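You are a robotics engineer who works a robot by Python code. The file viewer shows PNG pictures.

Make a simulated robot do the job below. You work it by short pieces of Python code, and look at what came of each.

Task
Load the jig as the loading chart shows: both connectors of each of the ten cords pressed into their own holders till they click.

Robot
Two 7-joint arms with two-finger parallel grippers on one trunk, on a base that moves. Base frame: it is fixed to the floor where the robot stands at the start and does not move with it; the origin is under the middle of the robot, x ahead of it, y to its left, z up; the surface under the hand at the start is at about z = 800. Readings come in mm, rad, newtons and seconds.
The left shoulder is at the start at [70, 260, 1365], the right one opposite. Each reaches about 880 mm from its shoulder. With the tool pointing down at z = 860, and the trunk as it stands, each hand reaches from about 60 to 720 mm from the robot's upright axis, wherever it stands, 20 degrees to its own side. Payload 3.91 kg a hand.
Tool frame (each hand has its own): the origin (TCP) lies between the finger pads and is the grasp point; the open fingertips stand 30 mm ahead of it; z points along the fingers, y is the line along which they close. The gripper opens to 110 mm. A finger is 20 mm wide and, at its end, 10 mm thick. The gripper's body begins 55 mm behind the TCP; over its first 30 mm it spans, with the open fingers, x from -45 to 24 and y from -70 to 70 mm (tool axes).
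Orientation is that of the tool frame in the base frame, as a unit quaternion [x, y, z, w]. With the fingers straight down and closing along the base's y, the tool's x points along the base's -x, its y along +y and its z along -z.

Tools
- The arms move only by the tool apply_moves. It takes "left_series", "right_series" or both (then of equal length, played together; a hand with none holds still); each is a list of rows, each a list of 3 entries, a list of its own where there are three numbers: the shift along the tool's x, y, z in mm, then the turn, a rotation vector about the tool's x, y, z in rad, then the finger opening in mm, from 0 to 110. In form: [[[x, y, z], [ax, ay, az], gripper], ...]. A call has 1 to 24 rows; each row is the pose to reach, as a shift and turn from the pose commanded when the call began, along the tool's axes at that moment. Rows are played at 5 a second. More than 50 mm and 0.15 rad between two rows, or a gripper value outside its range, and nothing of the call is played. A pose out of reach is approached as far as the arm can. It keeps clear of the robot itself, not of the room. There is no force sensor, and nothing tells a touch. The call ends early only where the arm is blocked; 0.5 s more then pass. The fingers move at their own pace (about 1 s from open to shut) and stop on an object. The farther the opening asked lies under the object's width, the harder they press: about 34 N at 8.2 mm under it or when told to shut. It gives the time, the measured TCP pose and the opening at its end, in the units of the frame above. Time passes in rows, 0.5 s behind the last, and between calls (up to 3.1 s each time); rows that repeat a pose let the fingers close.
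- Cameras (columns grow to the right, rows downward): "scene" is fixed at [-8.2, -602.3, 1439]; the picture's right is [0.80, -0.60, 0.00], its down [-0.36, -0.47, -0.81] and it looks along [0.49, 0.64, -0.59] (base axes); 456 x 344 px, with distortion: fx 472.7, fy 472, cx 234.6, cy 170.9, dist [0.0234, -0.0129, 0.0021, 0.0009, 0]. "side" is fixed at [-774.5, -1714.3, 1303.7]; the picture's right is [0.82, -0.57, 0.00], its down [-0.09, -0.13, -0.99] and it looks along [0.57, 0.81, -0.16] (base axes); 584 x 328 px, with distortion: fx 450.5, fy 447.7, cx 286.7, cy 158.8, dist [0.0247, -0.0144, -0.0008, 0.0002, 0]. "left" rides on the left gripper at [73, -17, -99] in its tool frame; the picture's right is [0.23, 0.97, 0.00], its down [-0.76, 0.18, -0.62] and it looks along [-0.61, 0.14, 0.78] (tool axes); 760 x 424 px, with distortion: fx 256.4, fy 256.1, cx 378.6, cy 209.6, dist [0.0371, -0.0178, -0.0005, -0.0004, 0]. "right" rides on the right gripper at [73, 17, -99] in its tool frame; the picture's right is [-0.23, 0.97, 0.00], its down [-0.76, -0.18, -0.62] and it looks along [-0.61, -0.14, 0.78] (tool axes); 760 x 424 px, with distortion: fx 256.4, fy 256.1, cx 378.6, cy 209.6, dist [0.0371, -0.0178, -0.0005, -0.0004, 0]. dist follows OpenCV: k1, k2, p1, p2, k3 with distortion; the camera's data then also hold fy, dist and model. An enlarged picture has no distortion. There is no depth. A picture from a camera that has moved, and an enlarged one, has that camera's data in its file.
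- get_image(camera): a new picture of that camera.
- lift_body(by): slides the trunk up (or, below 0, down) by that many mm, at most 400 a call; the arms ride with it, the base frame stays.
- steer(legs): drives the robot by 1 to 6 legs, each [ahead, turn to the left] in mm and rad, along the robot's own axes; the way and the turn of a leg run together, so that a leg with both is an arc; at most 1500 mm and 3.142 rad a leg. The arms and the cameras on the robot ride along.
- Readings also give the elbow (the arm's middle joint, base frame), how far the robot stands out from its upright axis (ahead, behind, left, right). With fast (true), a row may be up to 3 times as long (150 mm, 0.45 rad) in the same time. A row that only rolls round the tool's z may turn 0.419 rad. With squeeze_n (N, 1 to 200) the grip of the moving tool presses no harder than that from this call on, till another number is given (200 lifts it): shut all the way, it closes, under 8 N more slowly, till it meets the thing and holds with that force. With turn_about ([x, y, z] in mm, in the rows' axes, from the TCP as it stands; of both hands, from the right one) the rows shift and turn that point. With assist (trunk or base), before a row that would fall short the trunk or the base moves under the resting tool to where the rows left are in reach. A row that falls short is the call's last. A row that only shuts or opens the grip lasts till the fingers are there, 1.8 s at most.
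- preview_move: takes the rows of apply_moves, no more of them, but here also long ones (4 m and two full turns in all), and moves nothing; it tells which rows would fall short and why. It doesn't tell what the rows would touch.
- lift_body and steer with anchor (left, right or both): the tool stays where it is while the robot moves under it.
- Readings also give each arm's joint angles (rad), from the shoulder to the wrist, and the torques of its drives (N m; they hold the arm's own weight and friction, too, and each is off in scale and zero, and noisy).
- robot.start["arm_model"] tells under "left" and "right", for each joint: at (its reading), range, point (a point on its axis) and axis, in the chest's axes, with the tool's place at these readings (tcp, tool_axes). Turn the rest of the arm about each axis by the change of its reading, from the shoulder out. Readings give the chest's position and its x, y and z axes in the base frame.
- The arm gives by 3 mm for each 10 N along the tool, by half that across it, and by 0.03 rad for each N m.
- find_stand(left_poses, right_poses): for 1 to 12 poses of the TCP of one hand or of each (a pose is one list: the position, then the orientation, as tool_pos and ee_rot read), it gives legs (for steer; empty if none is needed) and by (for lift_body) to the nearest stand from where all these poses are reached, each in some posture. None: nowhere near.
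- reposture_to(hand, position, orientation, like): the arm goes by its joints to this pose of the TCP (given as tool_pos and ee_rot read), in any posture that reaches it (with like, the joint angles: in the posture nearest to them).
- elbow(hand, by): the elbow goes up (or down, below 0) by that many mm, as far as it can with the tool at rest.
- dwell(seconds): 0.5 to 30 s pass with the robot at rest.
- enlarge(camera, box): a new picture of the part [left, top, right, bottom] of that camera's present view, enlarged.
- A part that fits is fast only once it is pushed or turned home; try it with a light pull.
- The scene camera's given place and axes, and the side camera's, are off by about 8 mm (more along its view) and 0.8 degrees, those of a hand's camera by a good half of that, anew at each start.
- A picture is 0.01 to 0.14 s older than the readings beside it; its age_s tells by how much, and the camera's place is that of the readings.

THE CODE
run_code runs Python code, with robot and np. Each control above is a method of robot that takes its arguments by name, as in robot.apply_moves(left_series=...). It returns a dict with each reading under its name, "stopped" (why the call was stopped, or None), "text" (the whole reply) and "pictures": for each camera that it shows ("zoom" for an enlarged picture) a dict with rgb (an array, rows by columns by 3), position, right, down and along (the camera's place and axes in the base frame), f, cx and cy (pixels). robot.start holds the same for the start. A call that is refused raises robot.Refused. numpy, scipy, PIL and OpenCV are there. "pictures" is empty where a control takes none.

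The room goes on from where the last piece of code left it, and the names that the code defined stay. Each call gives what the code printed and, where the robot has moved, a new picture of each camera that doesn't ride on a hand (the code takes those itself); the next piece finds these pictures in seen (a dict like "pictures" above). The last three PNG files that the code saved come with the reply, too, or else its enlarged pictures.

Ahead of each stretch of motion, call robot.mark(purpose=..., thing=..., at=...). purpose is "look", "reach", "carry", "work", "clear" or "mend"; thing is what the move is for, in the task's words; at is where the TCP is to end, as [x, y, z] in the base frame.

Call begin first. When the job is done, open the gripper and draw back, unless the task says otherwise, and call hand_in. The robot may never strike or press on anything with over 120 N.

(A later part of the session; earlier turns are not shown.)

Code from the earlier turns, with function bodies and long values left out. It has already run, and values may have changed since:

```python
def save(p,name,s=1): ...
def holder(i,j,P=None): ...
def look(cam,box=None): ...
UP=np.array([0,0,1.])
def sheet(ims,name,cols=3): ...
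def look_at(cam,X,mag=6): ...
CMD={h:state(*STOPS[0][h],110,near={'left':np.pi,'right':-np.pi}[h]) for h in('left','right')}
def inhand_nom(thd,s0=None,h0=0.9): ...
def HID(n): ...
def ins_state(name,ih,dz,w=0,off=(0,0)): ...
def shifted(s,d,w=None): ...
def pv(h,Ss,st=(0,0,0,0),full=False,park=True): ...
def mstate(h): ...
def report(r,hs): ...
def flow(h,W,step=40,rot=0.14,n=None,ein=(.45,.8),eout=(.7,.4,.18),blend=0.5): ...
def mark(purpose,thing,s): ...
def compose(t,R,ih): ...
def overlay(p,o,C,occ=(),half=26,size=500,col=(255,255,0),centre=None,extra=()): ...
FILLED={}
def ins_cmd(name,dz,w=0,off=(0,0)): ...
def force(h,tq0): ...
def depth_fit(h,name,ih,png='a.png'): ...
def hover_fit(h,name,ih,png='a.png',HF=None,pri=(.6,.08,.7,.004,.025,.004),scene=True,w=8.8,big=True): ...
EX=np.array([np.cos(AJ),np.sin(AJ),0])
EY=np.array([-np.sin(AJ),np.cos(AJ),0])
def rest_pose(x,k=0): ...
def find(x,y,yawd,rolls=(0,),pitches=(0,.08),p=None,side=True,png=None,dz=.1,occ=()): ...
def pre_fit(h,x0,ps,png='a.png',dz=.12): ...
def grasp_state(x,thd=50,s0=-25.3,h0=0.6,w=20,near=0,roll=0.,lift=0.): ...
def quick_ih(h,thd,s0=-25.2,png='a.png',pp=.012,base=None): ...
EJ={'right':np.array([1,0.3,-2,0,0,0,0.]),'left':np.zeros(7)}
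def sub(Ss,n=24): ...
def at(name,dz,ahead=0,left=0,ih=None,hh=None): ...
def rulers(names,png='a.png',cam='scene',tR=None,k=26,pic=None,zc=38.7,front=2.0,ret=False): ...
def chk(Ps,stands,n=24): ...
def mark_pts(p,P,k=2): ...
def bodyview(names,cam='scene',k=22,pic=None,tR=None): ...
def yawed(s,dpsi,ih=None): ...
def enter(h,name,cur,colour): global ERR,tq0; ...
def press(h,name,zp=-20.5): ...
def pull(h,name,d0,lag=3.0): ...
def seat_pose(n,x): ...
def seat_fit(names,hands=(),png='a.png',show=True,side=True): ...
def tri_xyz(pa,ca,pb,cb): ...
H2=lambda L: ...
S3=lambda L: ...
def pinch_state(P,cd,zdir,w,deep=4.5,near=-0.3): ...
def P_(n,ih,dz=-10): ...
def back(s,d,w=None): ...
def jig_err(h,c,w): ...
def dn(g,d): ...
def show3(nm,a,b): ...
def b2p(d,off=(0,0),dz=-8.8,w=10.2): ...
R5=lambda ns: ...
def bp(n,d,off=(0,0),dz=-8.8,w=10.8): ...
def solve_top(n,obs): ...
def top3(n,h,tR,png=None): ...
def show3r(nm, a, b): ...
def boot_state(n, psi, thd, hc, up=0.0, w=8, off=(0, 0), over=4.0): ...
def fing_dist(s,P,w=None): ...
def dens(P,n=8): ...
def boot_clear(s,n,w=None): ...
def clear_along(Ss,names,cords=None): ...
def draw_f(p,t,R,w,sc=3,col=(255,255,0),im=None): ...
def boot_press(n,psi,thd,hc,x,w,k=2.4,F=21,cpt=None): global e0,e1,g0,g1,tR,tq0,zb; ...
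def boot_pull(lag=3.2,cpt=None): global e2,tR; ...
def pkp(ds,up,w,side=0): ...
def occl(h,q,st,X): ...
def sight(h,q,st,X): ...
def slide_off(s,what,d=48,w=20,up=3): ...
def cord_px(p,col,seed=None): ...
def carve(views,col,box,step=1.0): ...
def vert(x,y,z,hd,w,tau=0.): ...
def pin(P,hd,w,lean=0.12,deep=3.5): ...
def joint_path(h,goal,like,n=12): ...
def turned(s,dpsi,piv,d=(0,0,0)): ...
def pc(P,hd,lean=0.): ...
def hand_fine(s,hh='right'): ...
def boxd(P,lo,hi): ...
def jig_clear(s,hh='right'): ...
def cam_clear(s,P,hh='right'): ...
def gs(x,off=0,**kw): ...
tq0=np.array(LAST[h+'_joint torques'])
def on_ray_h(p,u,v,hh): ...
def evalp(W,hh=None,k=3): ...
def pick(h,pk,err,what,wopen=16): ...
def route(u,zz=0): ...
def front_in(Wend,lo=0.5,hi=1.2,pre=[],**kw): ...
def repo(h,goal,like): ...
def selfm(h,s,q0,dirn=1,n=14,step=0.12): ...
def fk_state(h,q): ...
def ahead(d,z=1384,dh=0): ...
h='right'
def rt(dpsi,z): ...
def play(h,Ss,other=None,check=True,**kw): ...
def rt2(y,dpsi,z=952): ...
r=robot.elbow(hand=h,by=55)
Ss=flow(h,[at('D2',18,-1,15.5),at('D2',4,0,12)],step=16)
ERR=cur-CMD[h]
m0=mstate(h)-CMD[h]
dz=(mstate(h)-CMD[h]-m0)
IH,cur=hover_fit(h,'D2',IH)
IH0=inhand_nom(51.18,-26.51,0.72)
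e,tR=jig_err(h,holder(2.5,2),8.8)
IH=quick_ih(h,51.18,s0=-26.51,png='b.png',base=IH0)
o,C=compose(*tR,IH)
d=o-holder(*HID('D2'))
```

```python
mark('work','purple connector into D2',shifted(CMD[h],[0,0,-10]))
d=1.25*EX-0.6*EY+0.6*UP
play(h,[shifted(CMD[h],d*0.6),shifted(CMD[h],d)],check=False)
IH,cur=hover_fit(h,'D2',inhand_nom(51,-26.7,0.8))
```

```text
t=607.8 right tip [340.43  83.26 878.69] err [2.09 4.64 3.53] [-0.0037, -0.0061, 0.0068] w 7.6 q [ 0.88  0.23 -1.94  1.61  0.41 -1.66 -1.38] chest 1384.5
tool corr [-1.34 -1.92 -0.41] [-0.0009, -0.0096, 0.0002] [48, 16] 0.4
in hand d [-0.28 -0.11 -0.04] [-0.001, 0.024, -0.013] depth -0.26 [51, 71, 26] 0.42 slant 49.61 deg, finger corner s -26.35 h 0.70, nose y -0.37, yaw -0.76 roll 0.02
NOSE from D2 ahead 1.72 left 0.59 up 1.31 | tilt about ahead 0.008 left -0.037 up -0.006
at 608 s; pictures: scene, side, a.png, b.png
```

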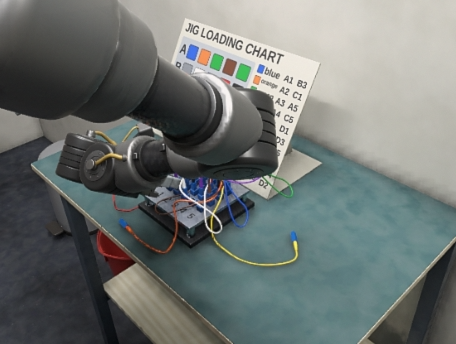

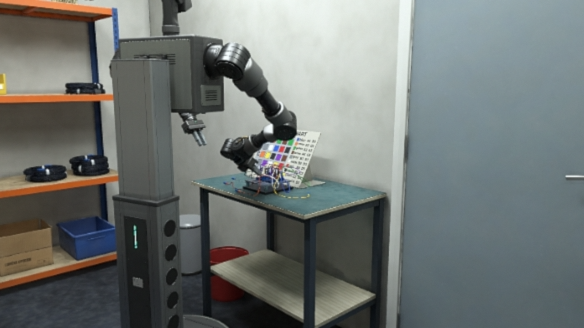

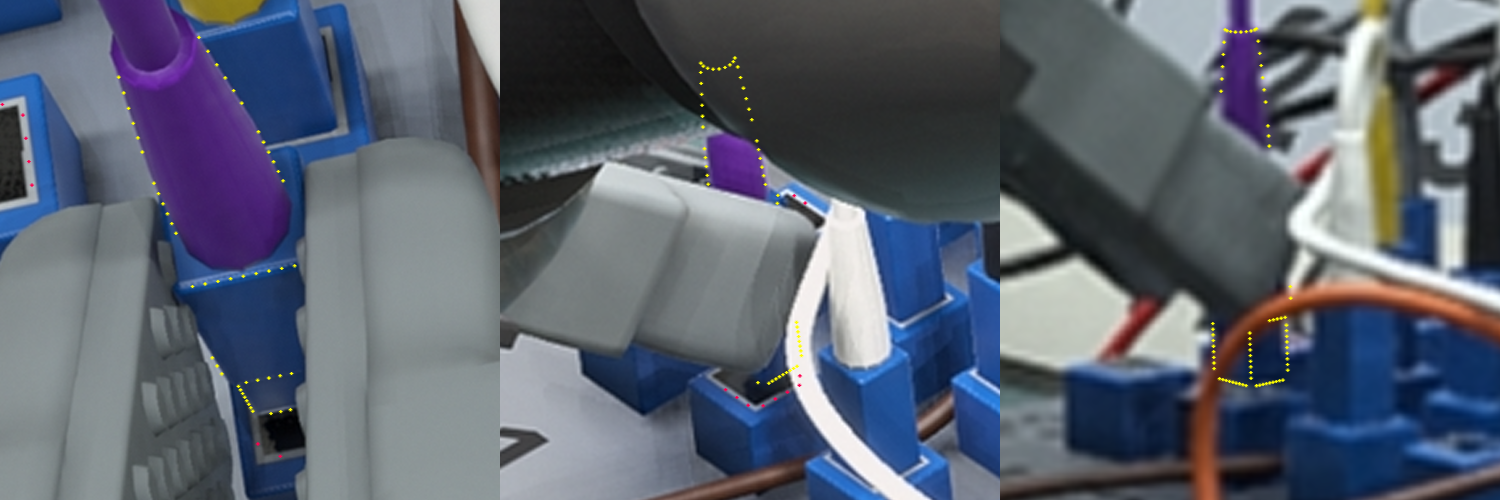

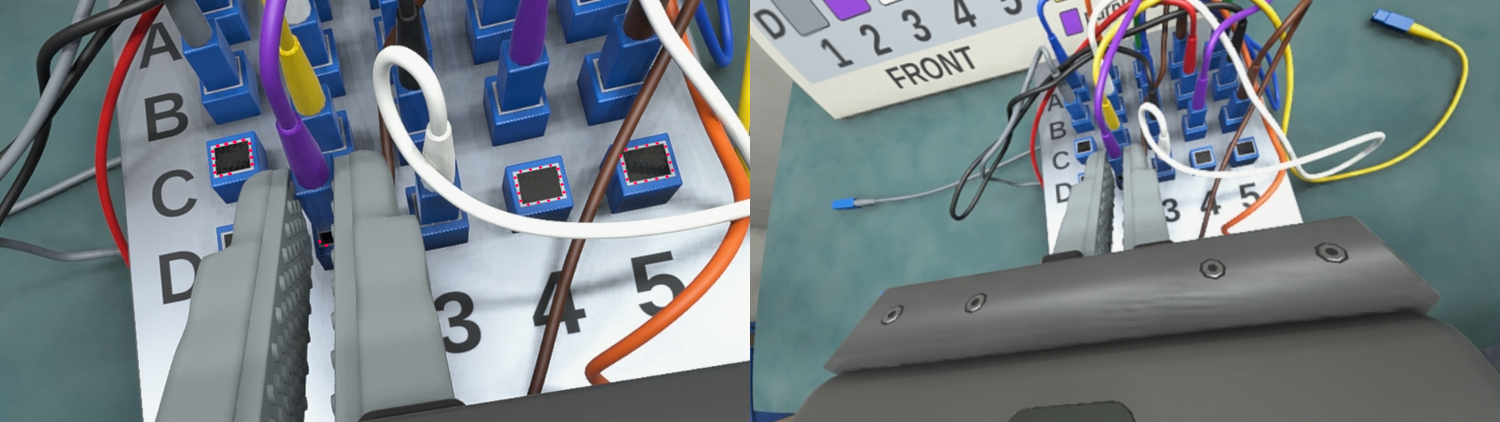

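```python
ERR=cur-CMD[h];ERR[6]=0
a=CMD[h].copy();b=ins_cmd('D2',1.2,0,(0.4,0));b[4]=a[4]+(b[4]-a[4])*0.7
print(np.round(b-a,3))
play(h,[a+(b-a)*u+np.r_[0,0,0.8*np.sin(np.pi*u),0,0,0,0] for u in(.35,.75,1)],check=False)
IH,cur=hover_fit(h,'D2',IH)
```

```text
[-0.58 -0.53  0.03  0.01 -0.03 -0.01  0.  ]
t=608.6 right tip [339.15  80.64 877.37] err [1.39 2.55 2.19] [-0.0022, -0.0007, 0.0063] w 7.6 q [ 0.86  0.24 -1.91  1.62  0.4  -1.65 -1.41] chest 1384.5
tool corr [-0.69 -0.14  0.41] [0.0009, -0.0126, -0.0018] [51, 19] 0.36
in hand d [-0.08  0.    0.03] [-0.001, 0.001, -0.0] depth -0.36 [48, 72, 22] 0.28 slant 49.53 deg, finger corner s -26.27 h 0.66, nose y -0.38, yaw -0.79 roll 0.07
NOSE from D2 ahead 0.64 left -0.29 up 0.92 | tilt about ahead 0.001 left -0.021 up 0.001
at 609 s; pictures: scene, side, a.png, b.png
```

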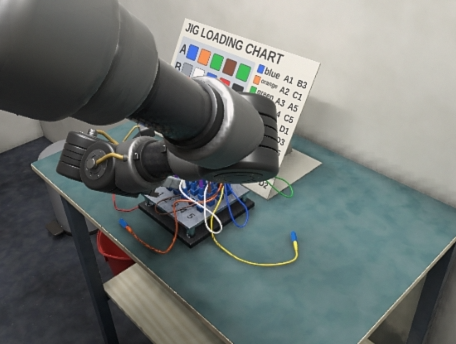

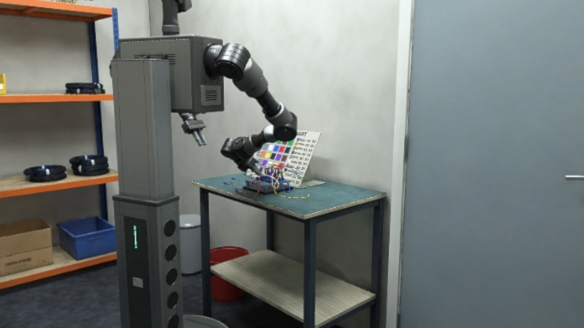

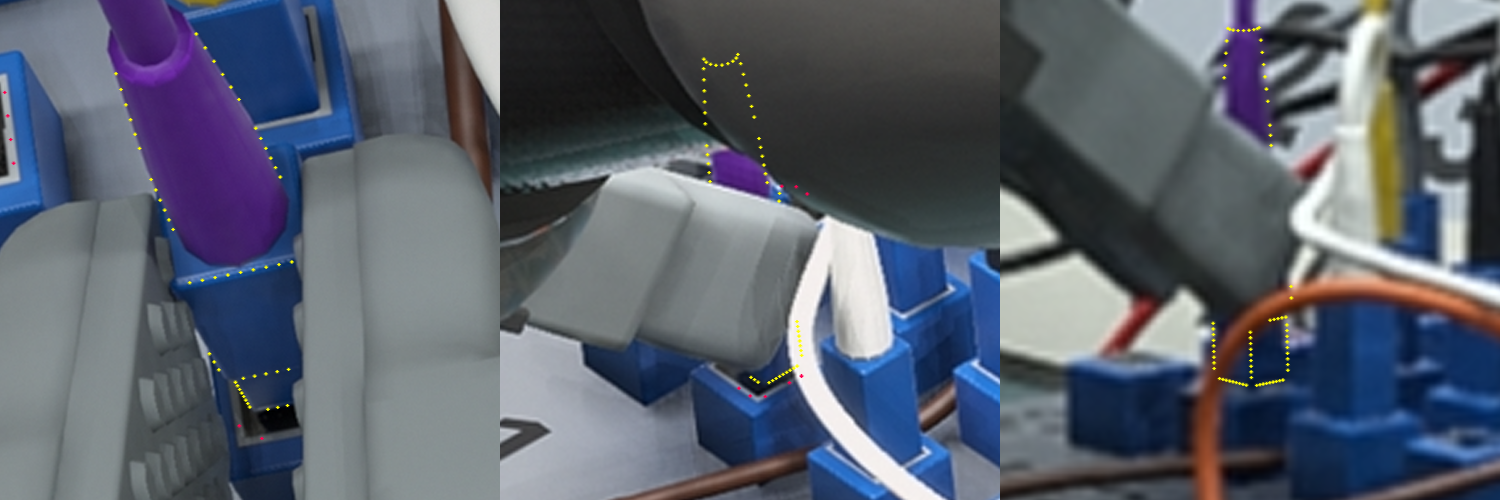

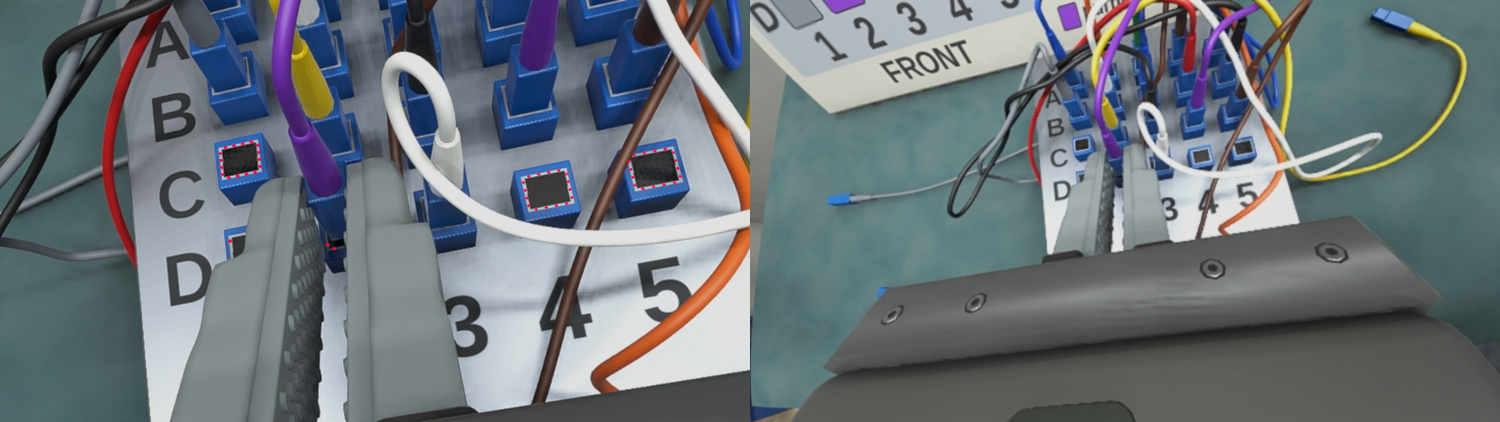

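```python
ideal=ins_state('D2',IH,0.92);cm=cur+0.45*(ideal-cur)
ok=enter(h,'D2',cm,'purple');print(ok)
if ok: d0=press(h,'D2',-19.5)
save(look_at('scene',holder(3,1)+[0,0,12],6),'a.png',2.5)
```

```text
t=609.6 right tip [340.06  81.9  873.47] err [2.46 3.65 3.66] [-0.0051, 0.0048, 0.0078] w 7.6 q [ 0.85  0.24 -1.89  1.61  0.39 -1.64 -1.42] chest 1383.4
force [-0.12  0.87 -4.56]
nose from D2 ahead 0.11 left 0.05 up -2.78 | tilt 0.002 -0.004 -0.000 [53, 22] 0.49 lag [0.03 0.01 1.71]
True
t=610.8 right tip [338.61  82.26 865.96] err [ 1.01  4.02 11.15] [-0.0087, 0.0214, 0.0089] w 7.8 q [ 0.85  0.23 -1.92  1.57  0.4  -1.62 -1.39] chest 1383.8
force [ -0.8    3.11 -21.81]
nose from D2 ahead 0.15 left 0.41 up -11.16 | tilt 0.004 -0.022 -0.004 [55, 23] 0.48 lag [-0.3   0.31  8.26]
at 611 s; pictures: scene, side, b.png, c.png, a.png
```

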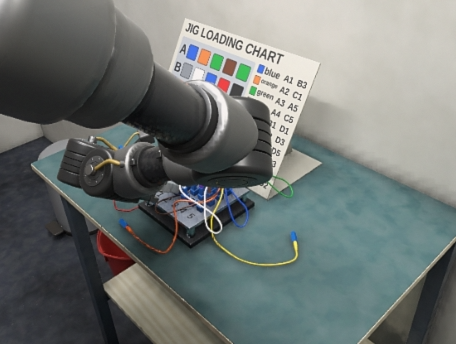

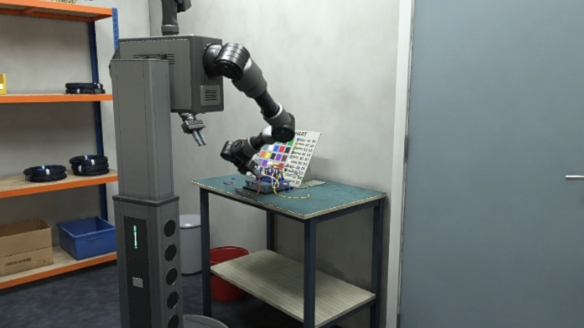

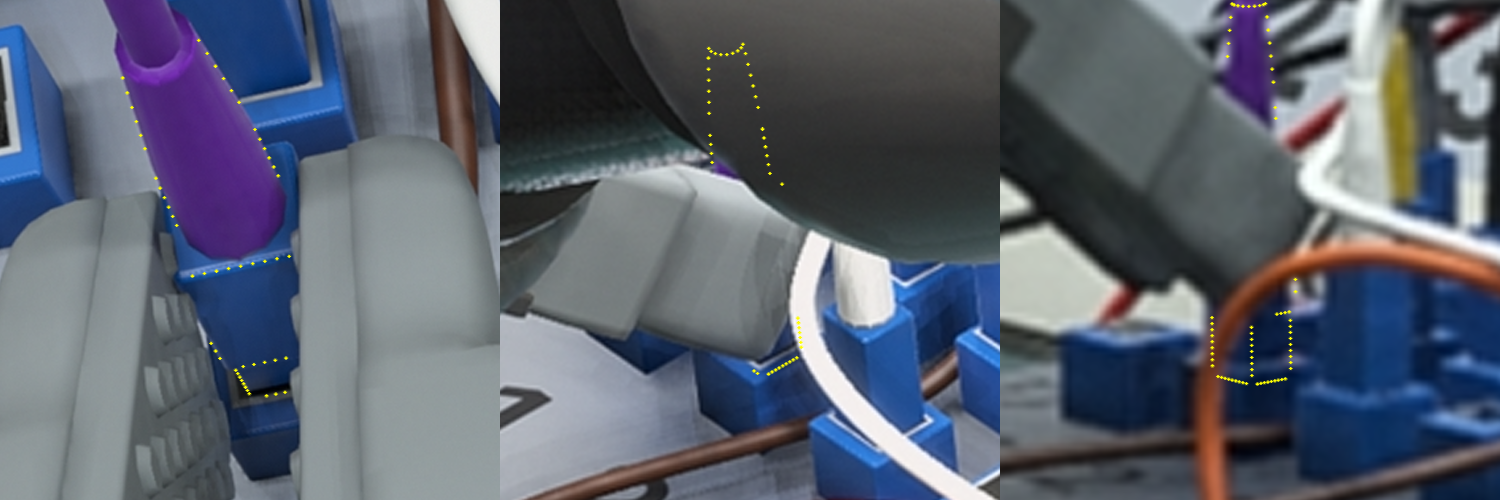

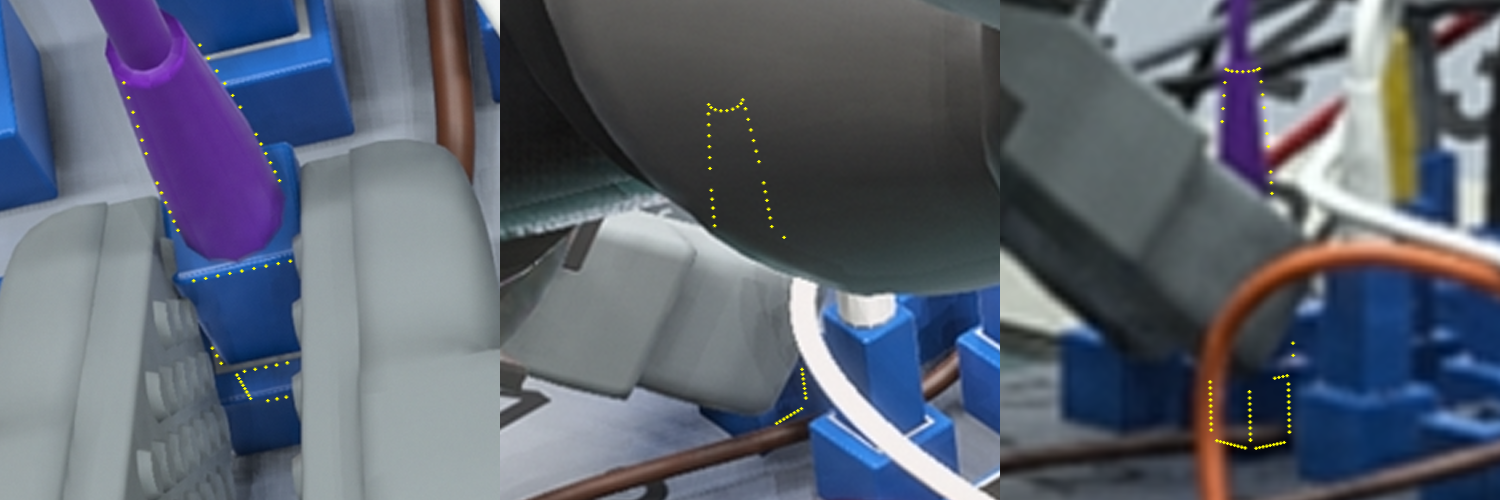

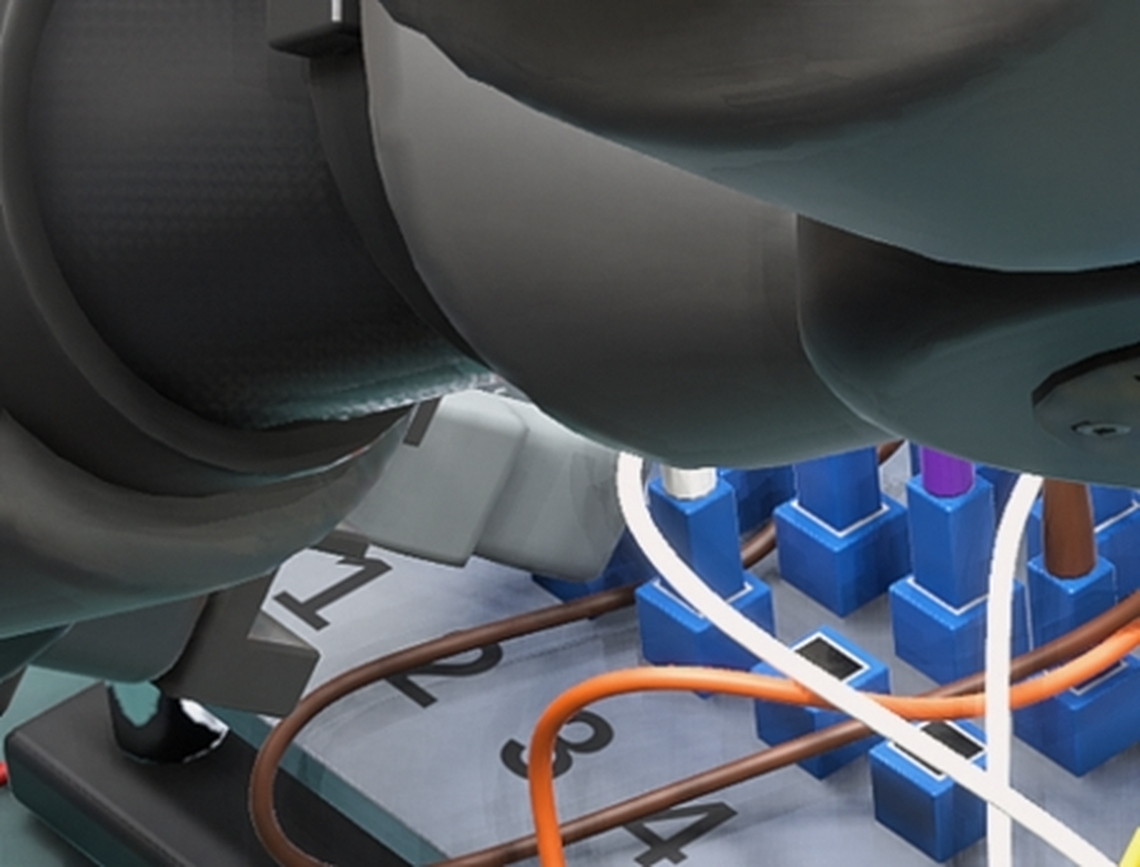

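```python
ERR[:3]+=0.4*EY
d1=pull(h,'D2',d0,2.9)
```

```text
t=611.8 right tip [339.    81.12 866.71] err [1.35 3.28 0.67] [0.0026, -0.0072, 0.0041] w 7.6 q [ 0.83  0.25 -1.88  1.6   0.38 -1.61 -1.42] chest 1382.7
force [-1.65 -3.48  4.25]
nose from D2 ahead -0.08 left 0.21 up -11.11 | tilt -0.001 0.008 0.007 [58, 26] 0.48 lag [ 0.05  0.2  -2.82]
rise 0.05
at 612 s; pictures: scene, side, a.png
```

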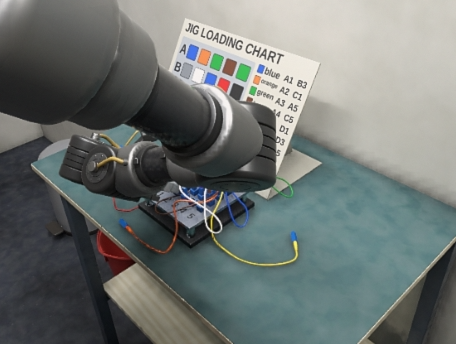

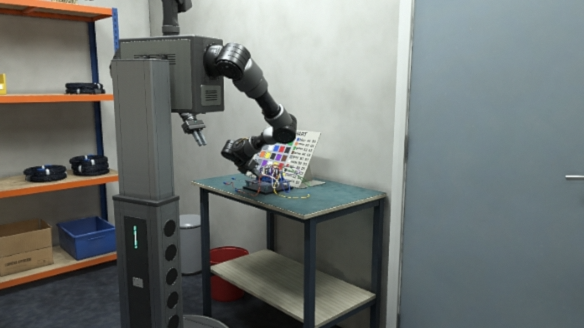

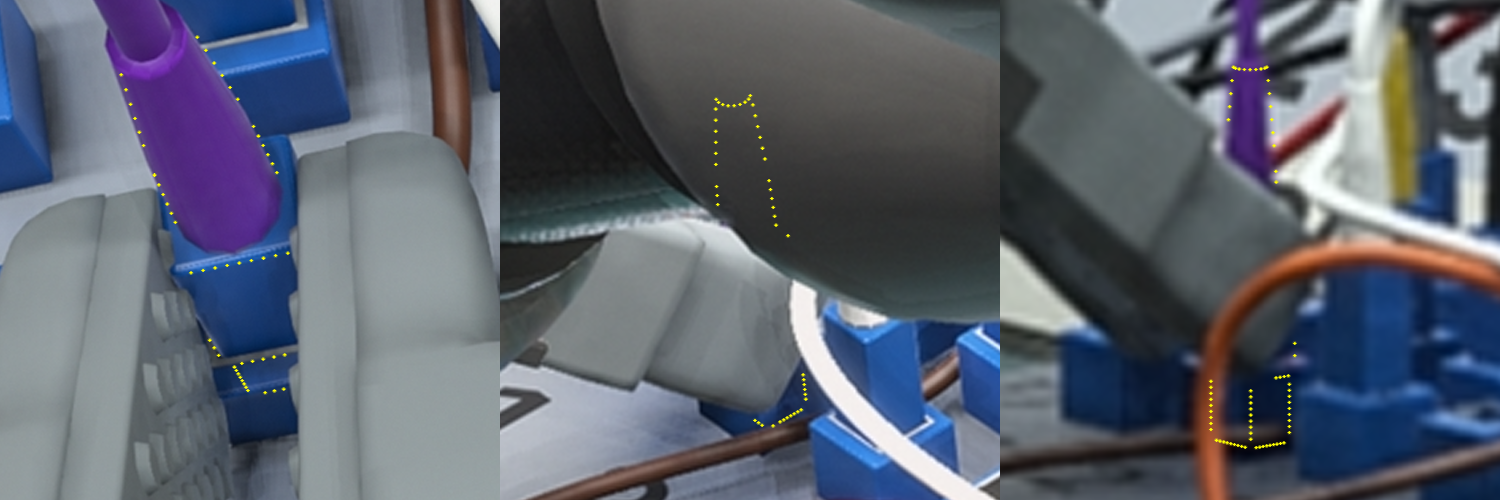

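```python
play(h,[ins_cmd('D2',d0[2]+3.7),ins_cmd('D2',d0[2]+4.3)],check=False);print('force',force(h,tq0));d=depth_fit(h,'D2',IH,'a.png')[0];print('rise %.2f'%(d[2]-d0[2]))
```

```text
t=612.5 right tip [340.41  80.56 866.52] err [ 2.76  2.71 -0.92] [0.0041, -0.0086, 0.0026] w 7.6 q [ 0.83  0.25 -1.87  1.59  0.38 -1.61 -1.42] chest 1382.8
force [ 0.51 -1.61  7.46]
nose from D2 ahead -0.11 left 0.18 up -10.97 | tilt -0.001 0.010 0.007 [58, 26] 0.46 lag [ 0.05  0.19 -4.08]
rise 0.19
at 613 s; pictures: scene, side, a.png
```

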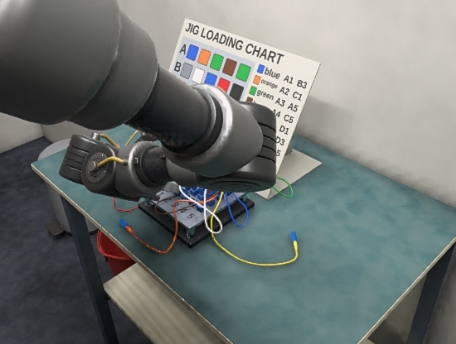

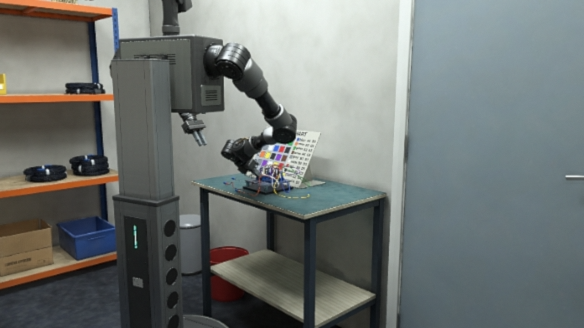

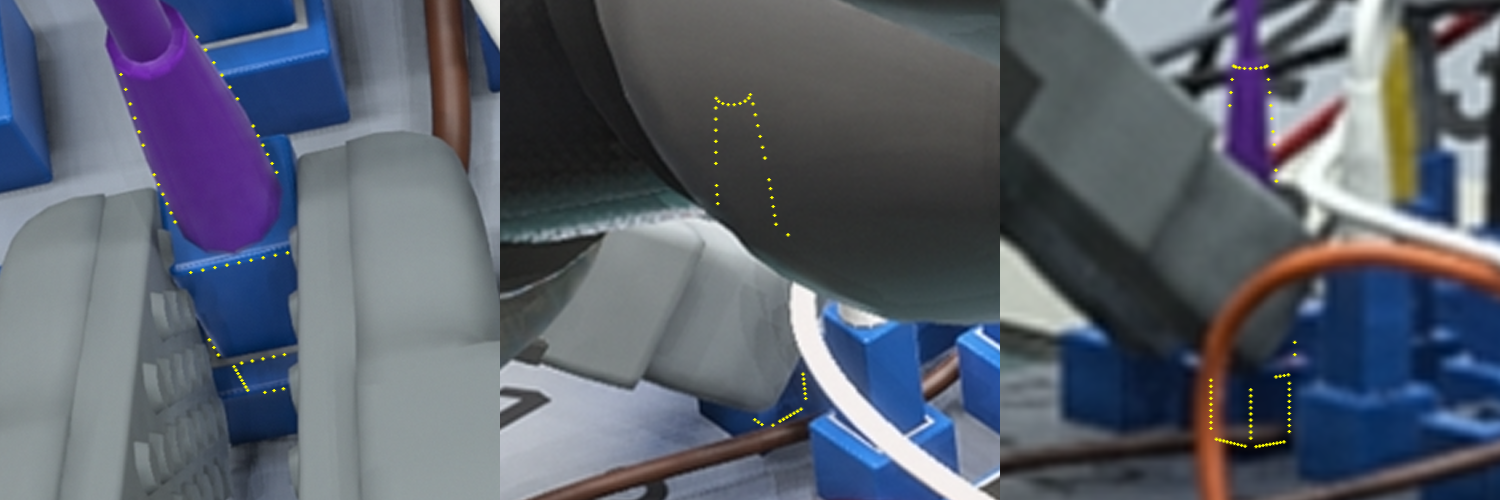

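```python
FILLED['D2']='purple'
s=ins_cmd('D2',d0[2]+1.0)
slide_off(s,'purple connector in D2',d=40,w=0,up=4)
pS=look('scene');pH=look('right')
e,tR=jig_err(h,holder(2.5,2),0.5)
save(pH,'a.png',2)
rulers(['B3','C2','C3','C4','D2','D3'],'b.png',cam='right',tR=tR)
x,ps=find(478.3,-116.3,54,rolls=(0,1.57,0.8,-0.8),png='c.png')
```

```text
t=613.6 right tip [338.58  81.58 865.9 ] err [0.93 3.73 1.75] [0.0004, -0.0056, 0.0043] w 8.6 q [ 0.83  0.24 -1.87  1.59  0.38 -1.61 -1.42] chest 1384.2
t=615.4 right tip [309.7   77.25 895.97] err [2.21 2.94 1.78] [0.0014, -0.0086, 0.0056] w 0.0 q [ 0.89  0.23 -1.97  1.72  0.47 -1.76 -1.42] chest 1385.3
jig fit [60] 0.39 err [0.87 2.16 2.06] [0.0005, -0.0076, 0.0056]
conn [ 478.33 -116.32] yaw 53.9 dz 0.0 pitch 0.3 roll 57.1 [130, 128] 0.39
at 615 s; pictures: scene, side, a.png, b.png, c.png
```

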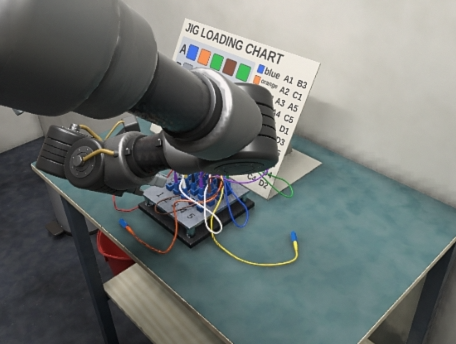

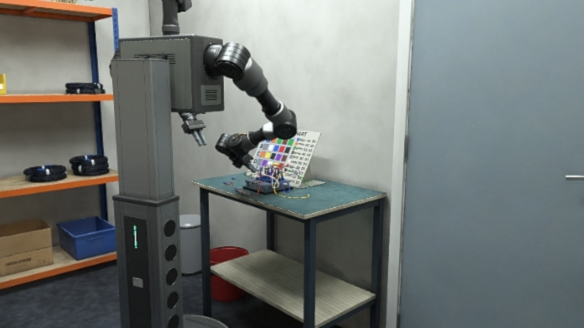

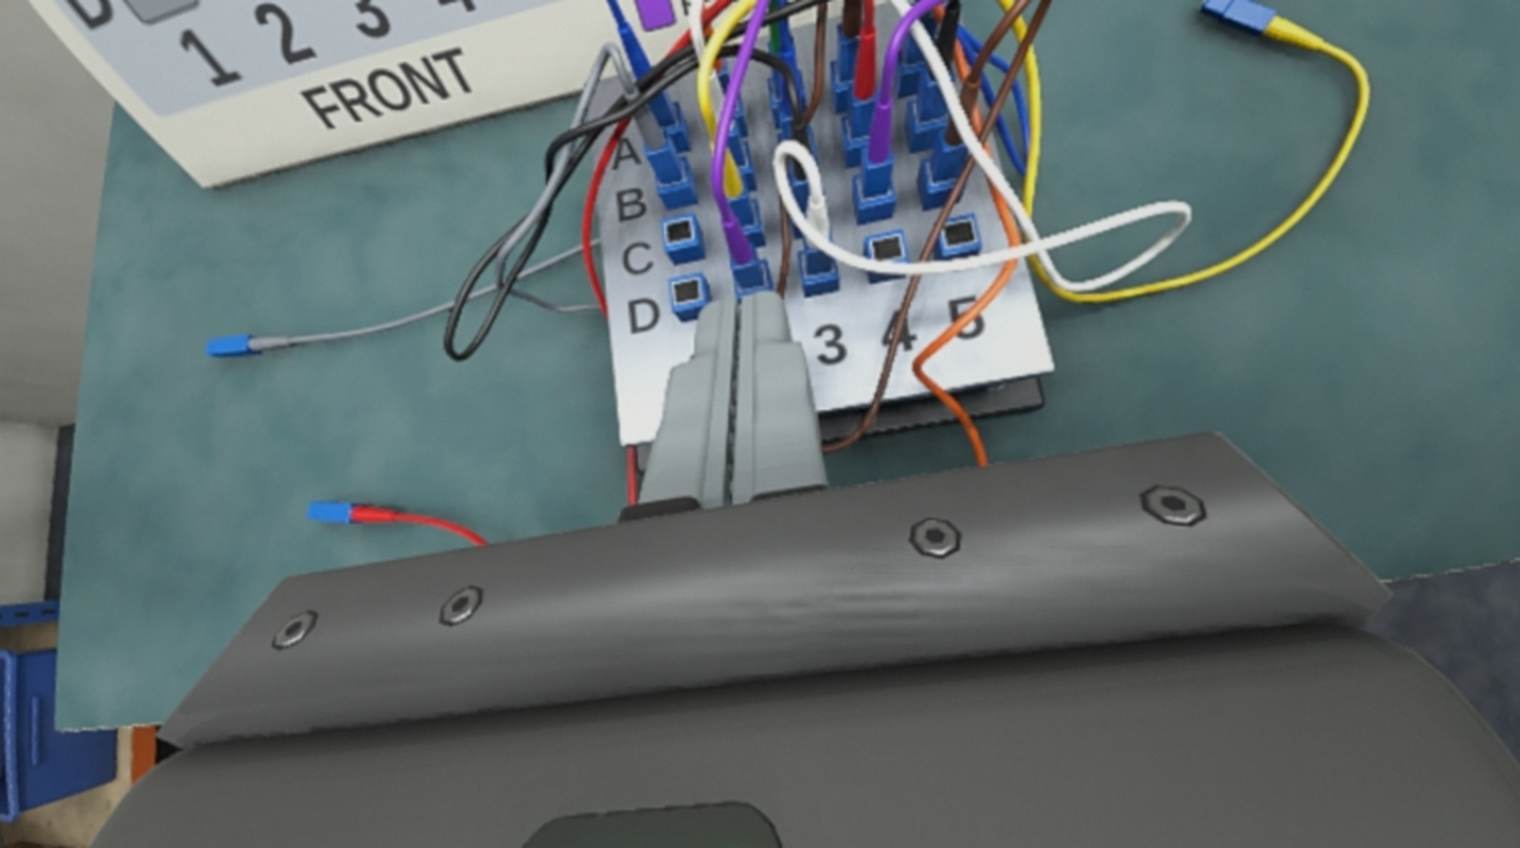

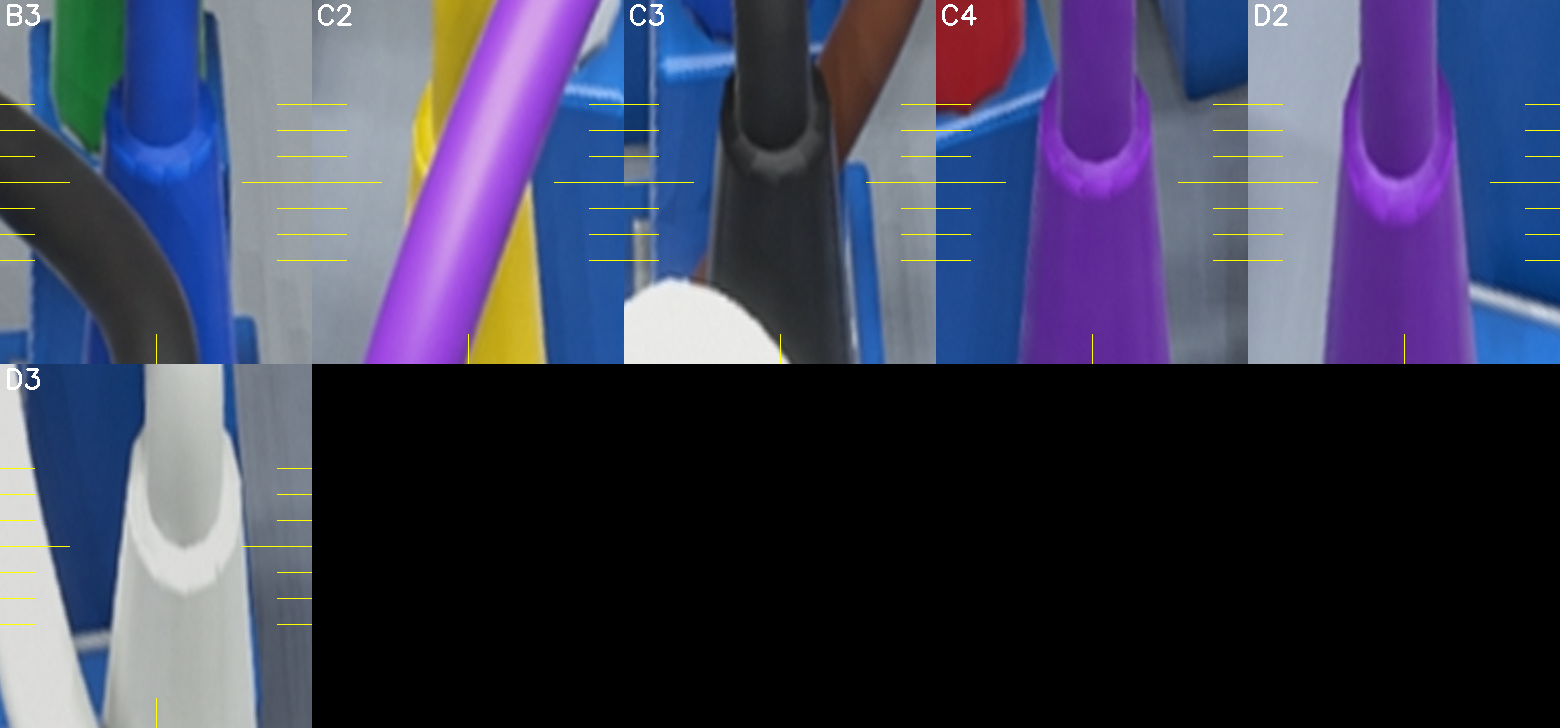

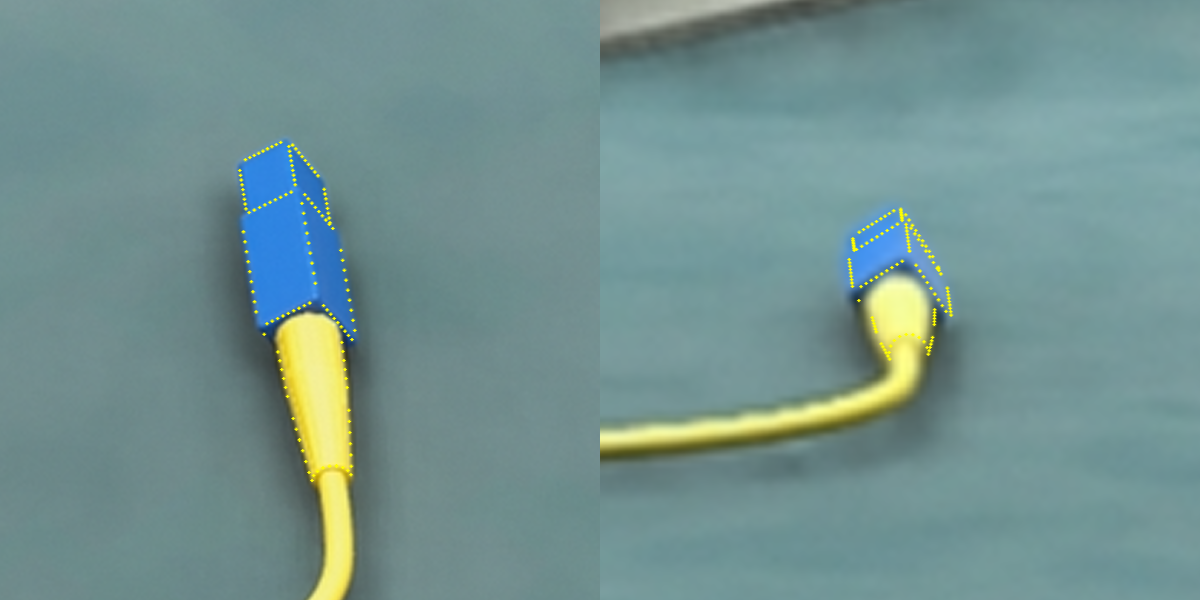

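```python
xa,_=find(478.3,-116.3,54,rolls=(1.0,),png='a.png')
xb,_=find(478.3,-116.3,54,rolls=(-0.57,),png='b.png')
pz=look_at('right',[466,-133,805],6)
sheet([overlay(pz,*rest_pose(xa),half=34,size=700),overlay(pz,*rest_pose(xb),half=34,size=700)],'c.png')
```

```text
conn [ 478.34 -116.32] yaw 53.9 dz 0.0 pitch 0.3 roll 57.1 [129, 128] 0.4
conn [ 477.57 -115.92] yaw 55.4 dz -0.0 pitch -1.2 roll -35.8 [114, 130] 0.5
at 615 s; pictures: a.png, b.png, c.png
```

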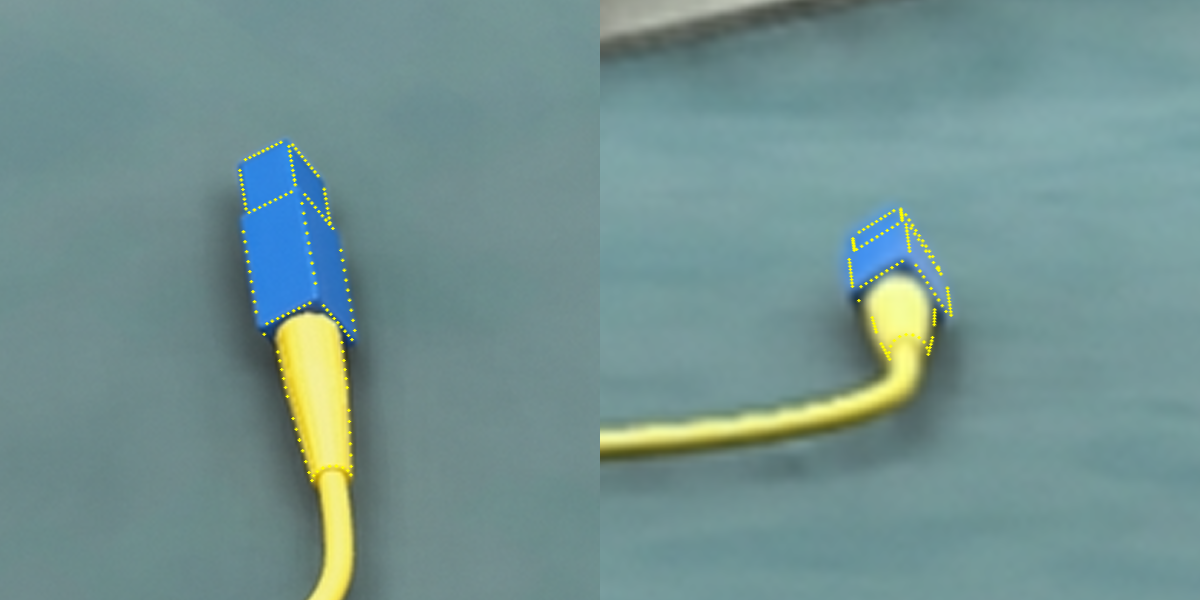

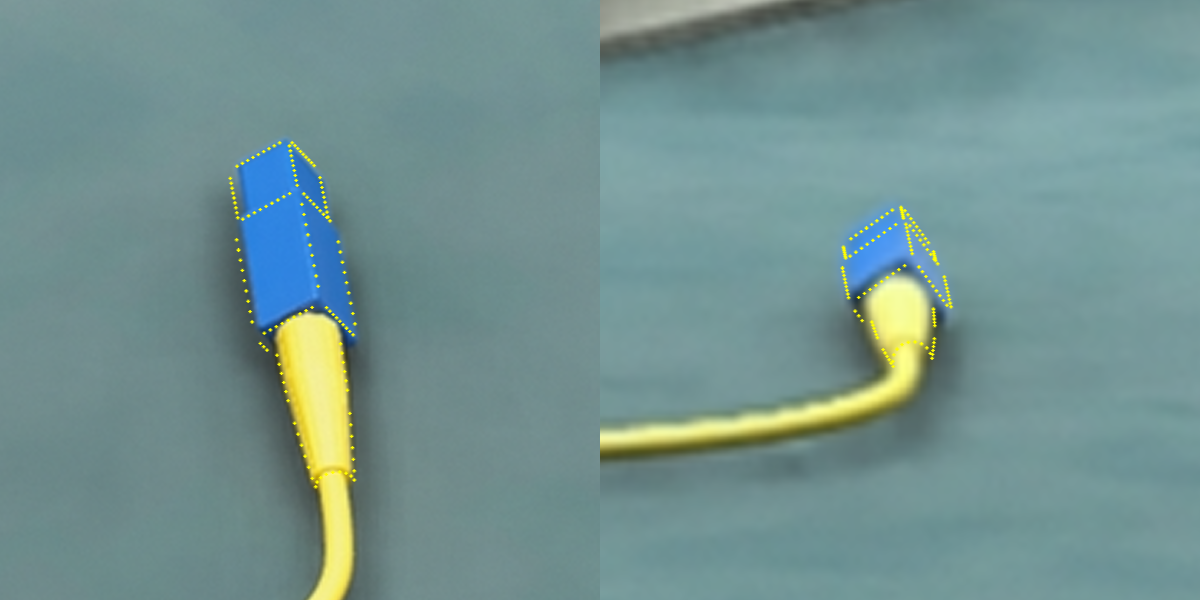

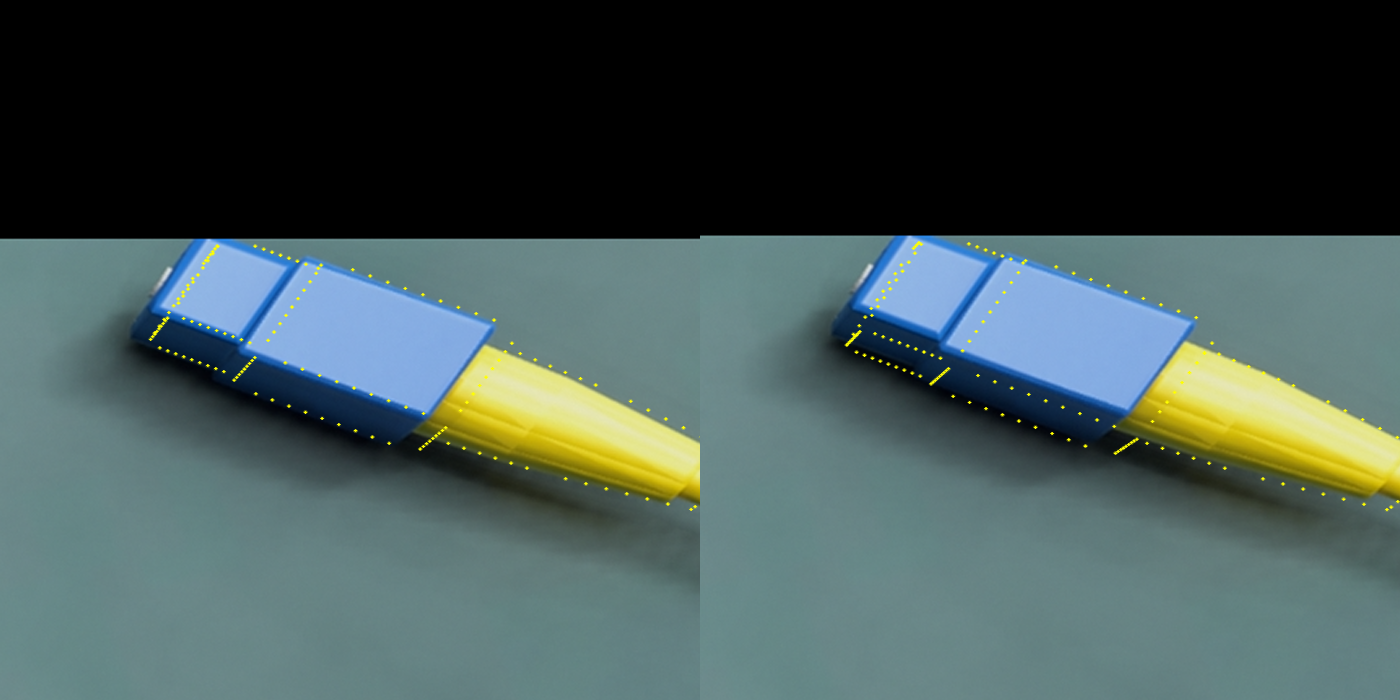

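```python
x=np.array(xa);ps=look_at('scene',rest_pose(x)[0]+rest_pose(x)[1]@[-20,0,0])
pk=grasp_state(x,thd=50,s0=-24.4,near=-2.2);print(np.round(pk,2))
pre=shifted(pk,[0,0,22],20)-np.array([2,3,-1,0,0,0,0])
def out_route(y=0,dp=0): return [np.array(b,float) for b in [[302,58,914,0.16,0.9,0,0],[312,y,935,0.3+dp,0.88,0,20],[338,-80,945,0.82,0.56,0,20]]]
tail=[np.array(b,float) for b in [[372,-150,935,0.45,0.1,0,20],[415,-175,915,-0.7,-0.2,0,20],[448,-160,880,-1.7,-0.52,0,20]]]+[shifted(pre,[-3,-4,16]),pre]
for y in(-15,0,15): print(y,[pv(h,sub(flow(h,out_route(y,dp),rot=0.11,step=32)),park=False) for dp in(-0.1,0,0.1,0.2)])
Ss=evalp(out_route()+tail,k=0)
save(look_at('side',[430,-70,870],5),'a.png',2);save(look_at('scene',[430,-70,870],3),'b.png',2)
```

```text
[ 468.48 -129.83  807.     -2.2    -0.69    0.     20.  ]
-15 ['ok', 'ok', 'ok', 'R7,8,9:j3']
0 ['ok', 'ok', 'ok', 'ok']
15 ['ok', 'ok', 'ok', 'ok']
32 ok q3 max -0.87 j5 min -1.47 j6 min -1.79 j2 min 0.24 end [ 0.34  0.88 -0.88  1.54 -0.38 -0.34  0.99]
dq [0.45 0.27 0.73 0.14 1.01 0.2  0.48] chart 129 jig [[117, 118, 80], [194, 173, 58]]
at 615 s; pictures: scene, side, a.png, b.png
```

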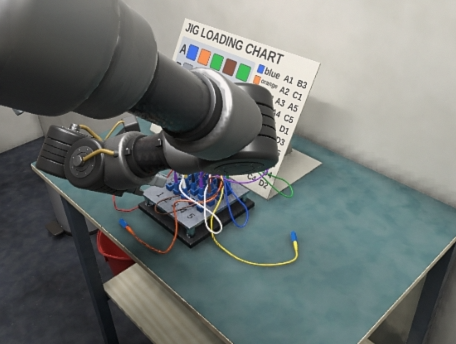

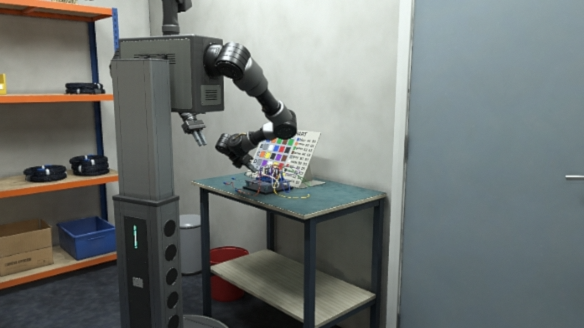

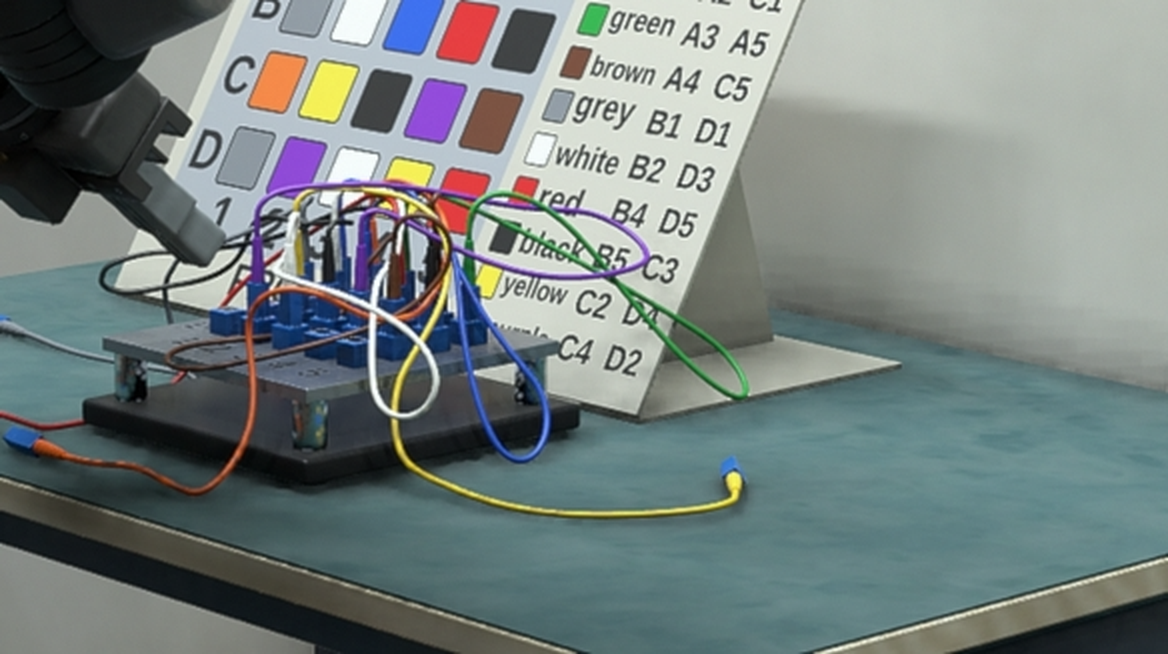

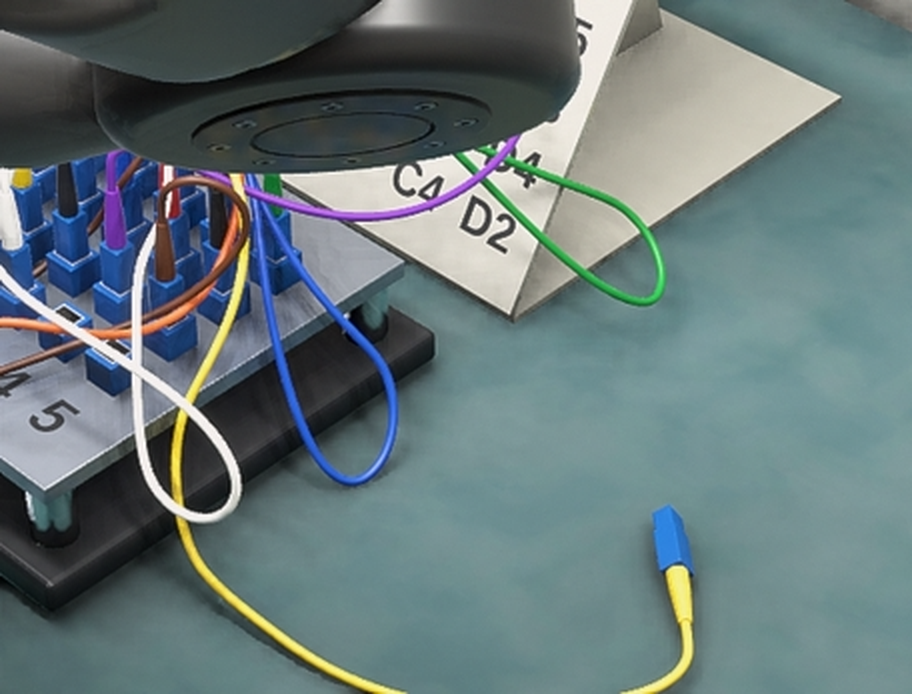

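```python
Ss=flow(h,out_route(5,0.05)+tail,rot=0.13,step=36)
mark('reach','yellow connector',pre)
play(h,Ss,squeeze_n=200)
x,err=pre_fit(h,x,ps,dz=0.15)
```

```text
t=624.2 right tip [ 467.1  -130.29  829.52] err [ 0.61  2.54 -0.48] [-0.0009, -0.0, -0.0106] w 19.3 q [ 0.67  0.96 -1.44  1.55 -0.15 -0.29  1.23] chest 1384.6
conn [ 478.29 -116.44] yaw 53.8 dz 0.1 pitch 0.5 roll 56.8 tool corr [ 1.28  0.36 -0.16] [122, 131] 0.42
err [ 1.89  2.9  -0.64] [0.0013, -0.0099, -0.0157]
at 624 s; pictures: scene, side, a.png
```

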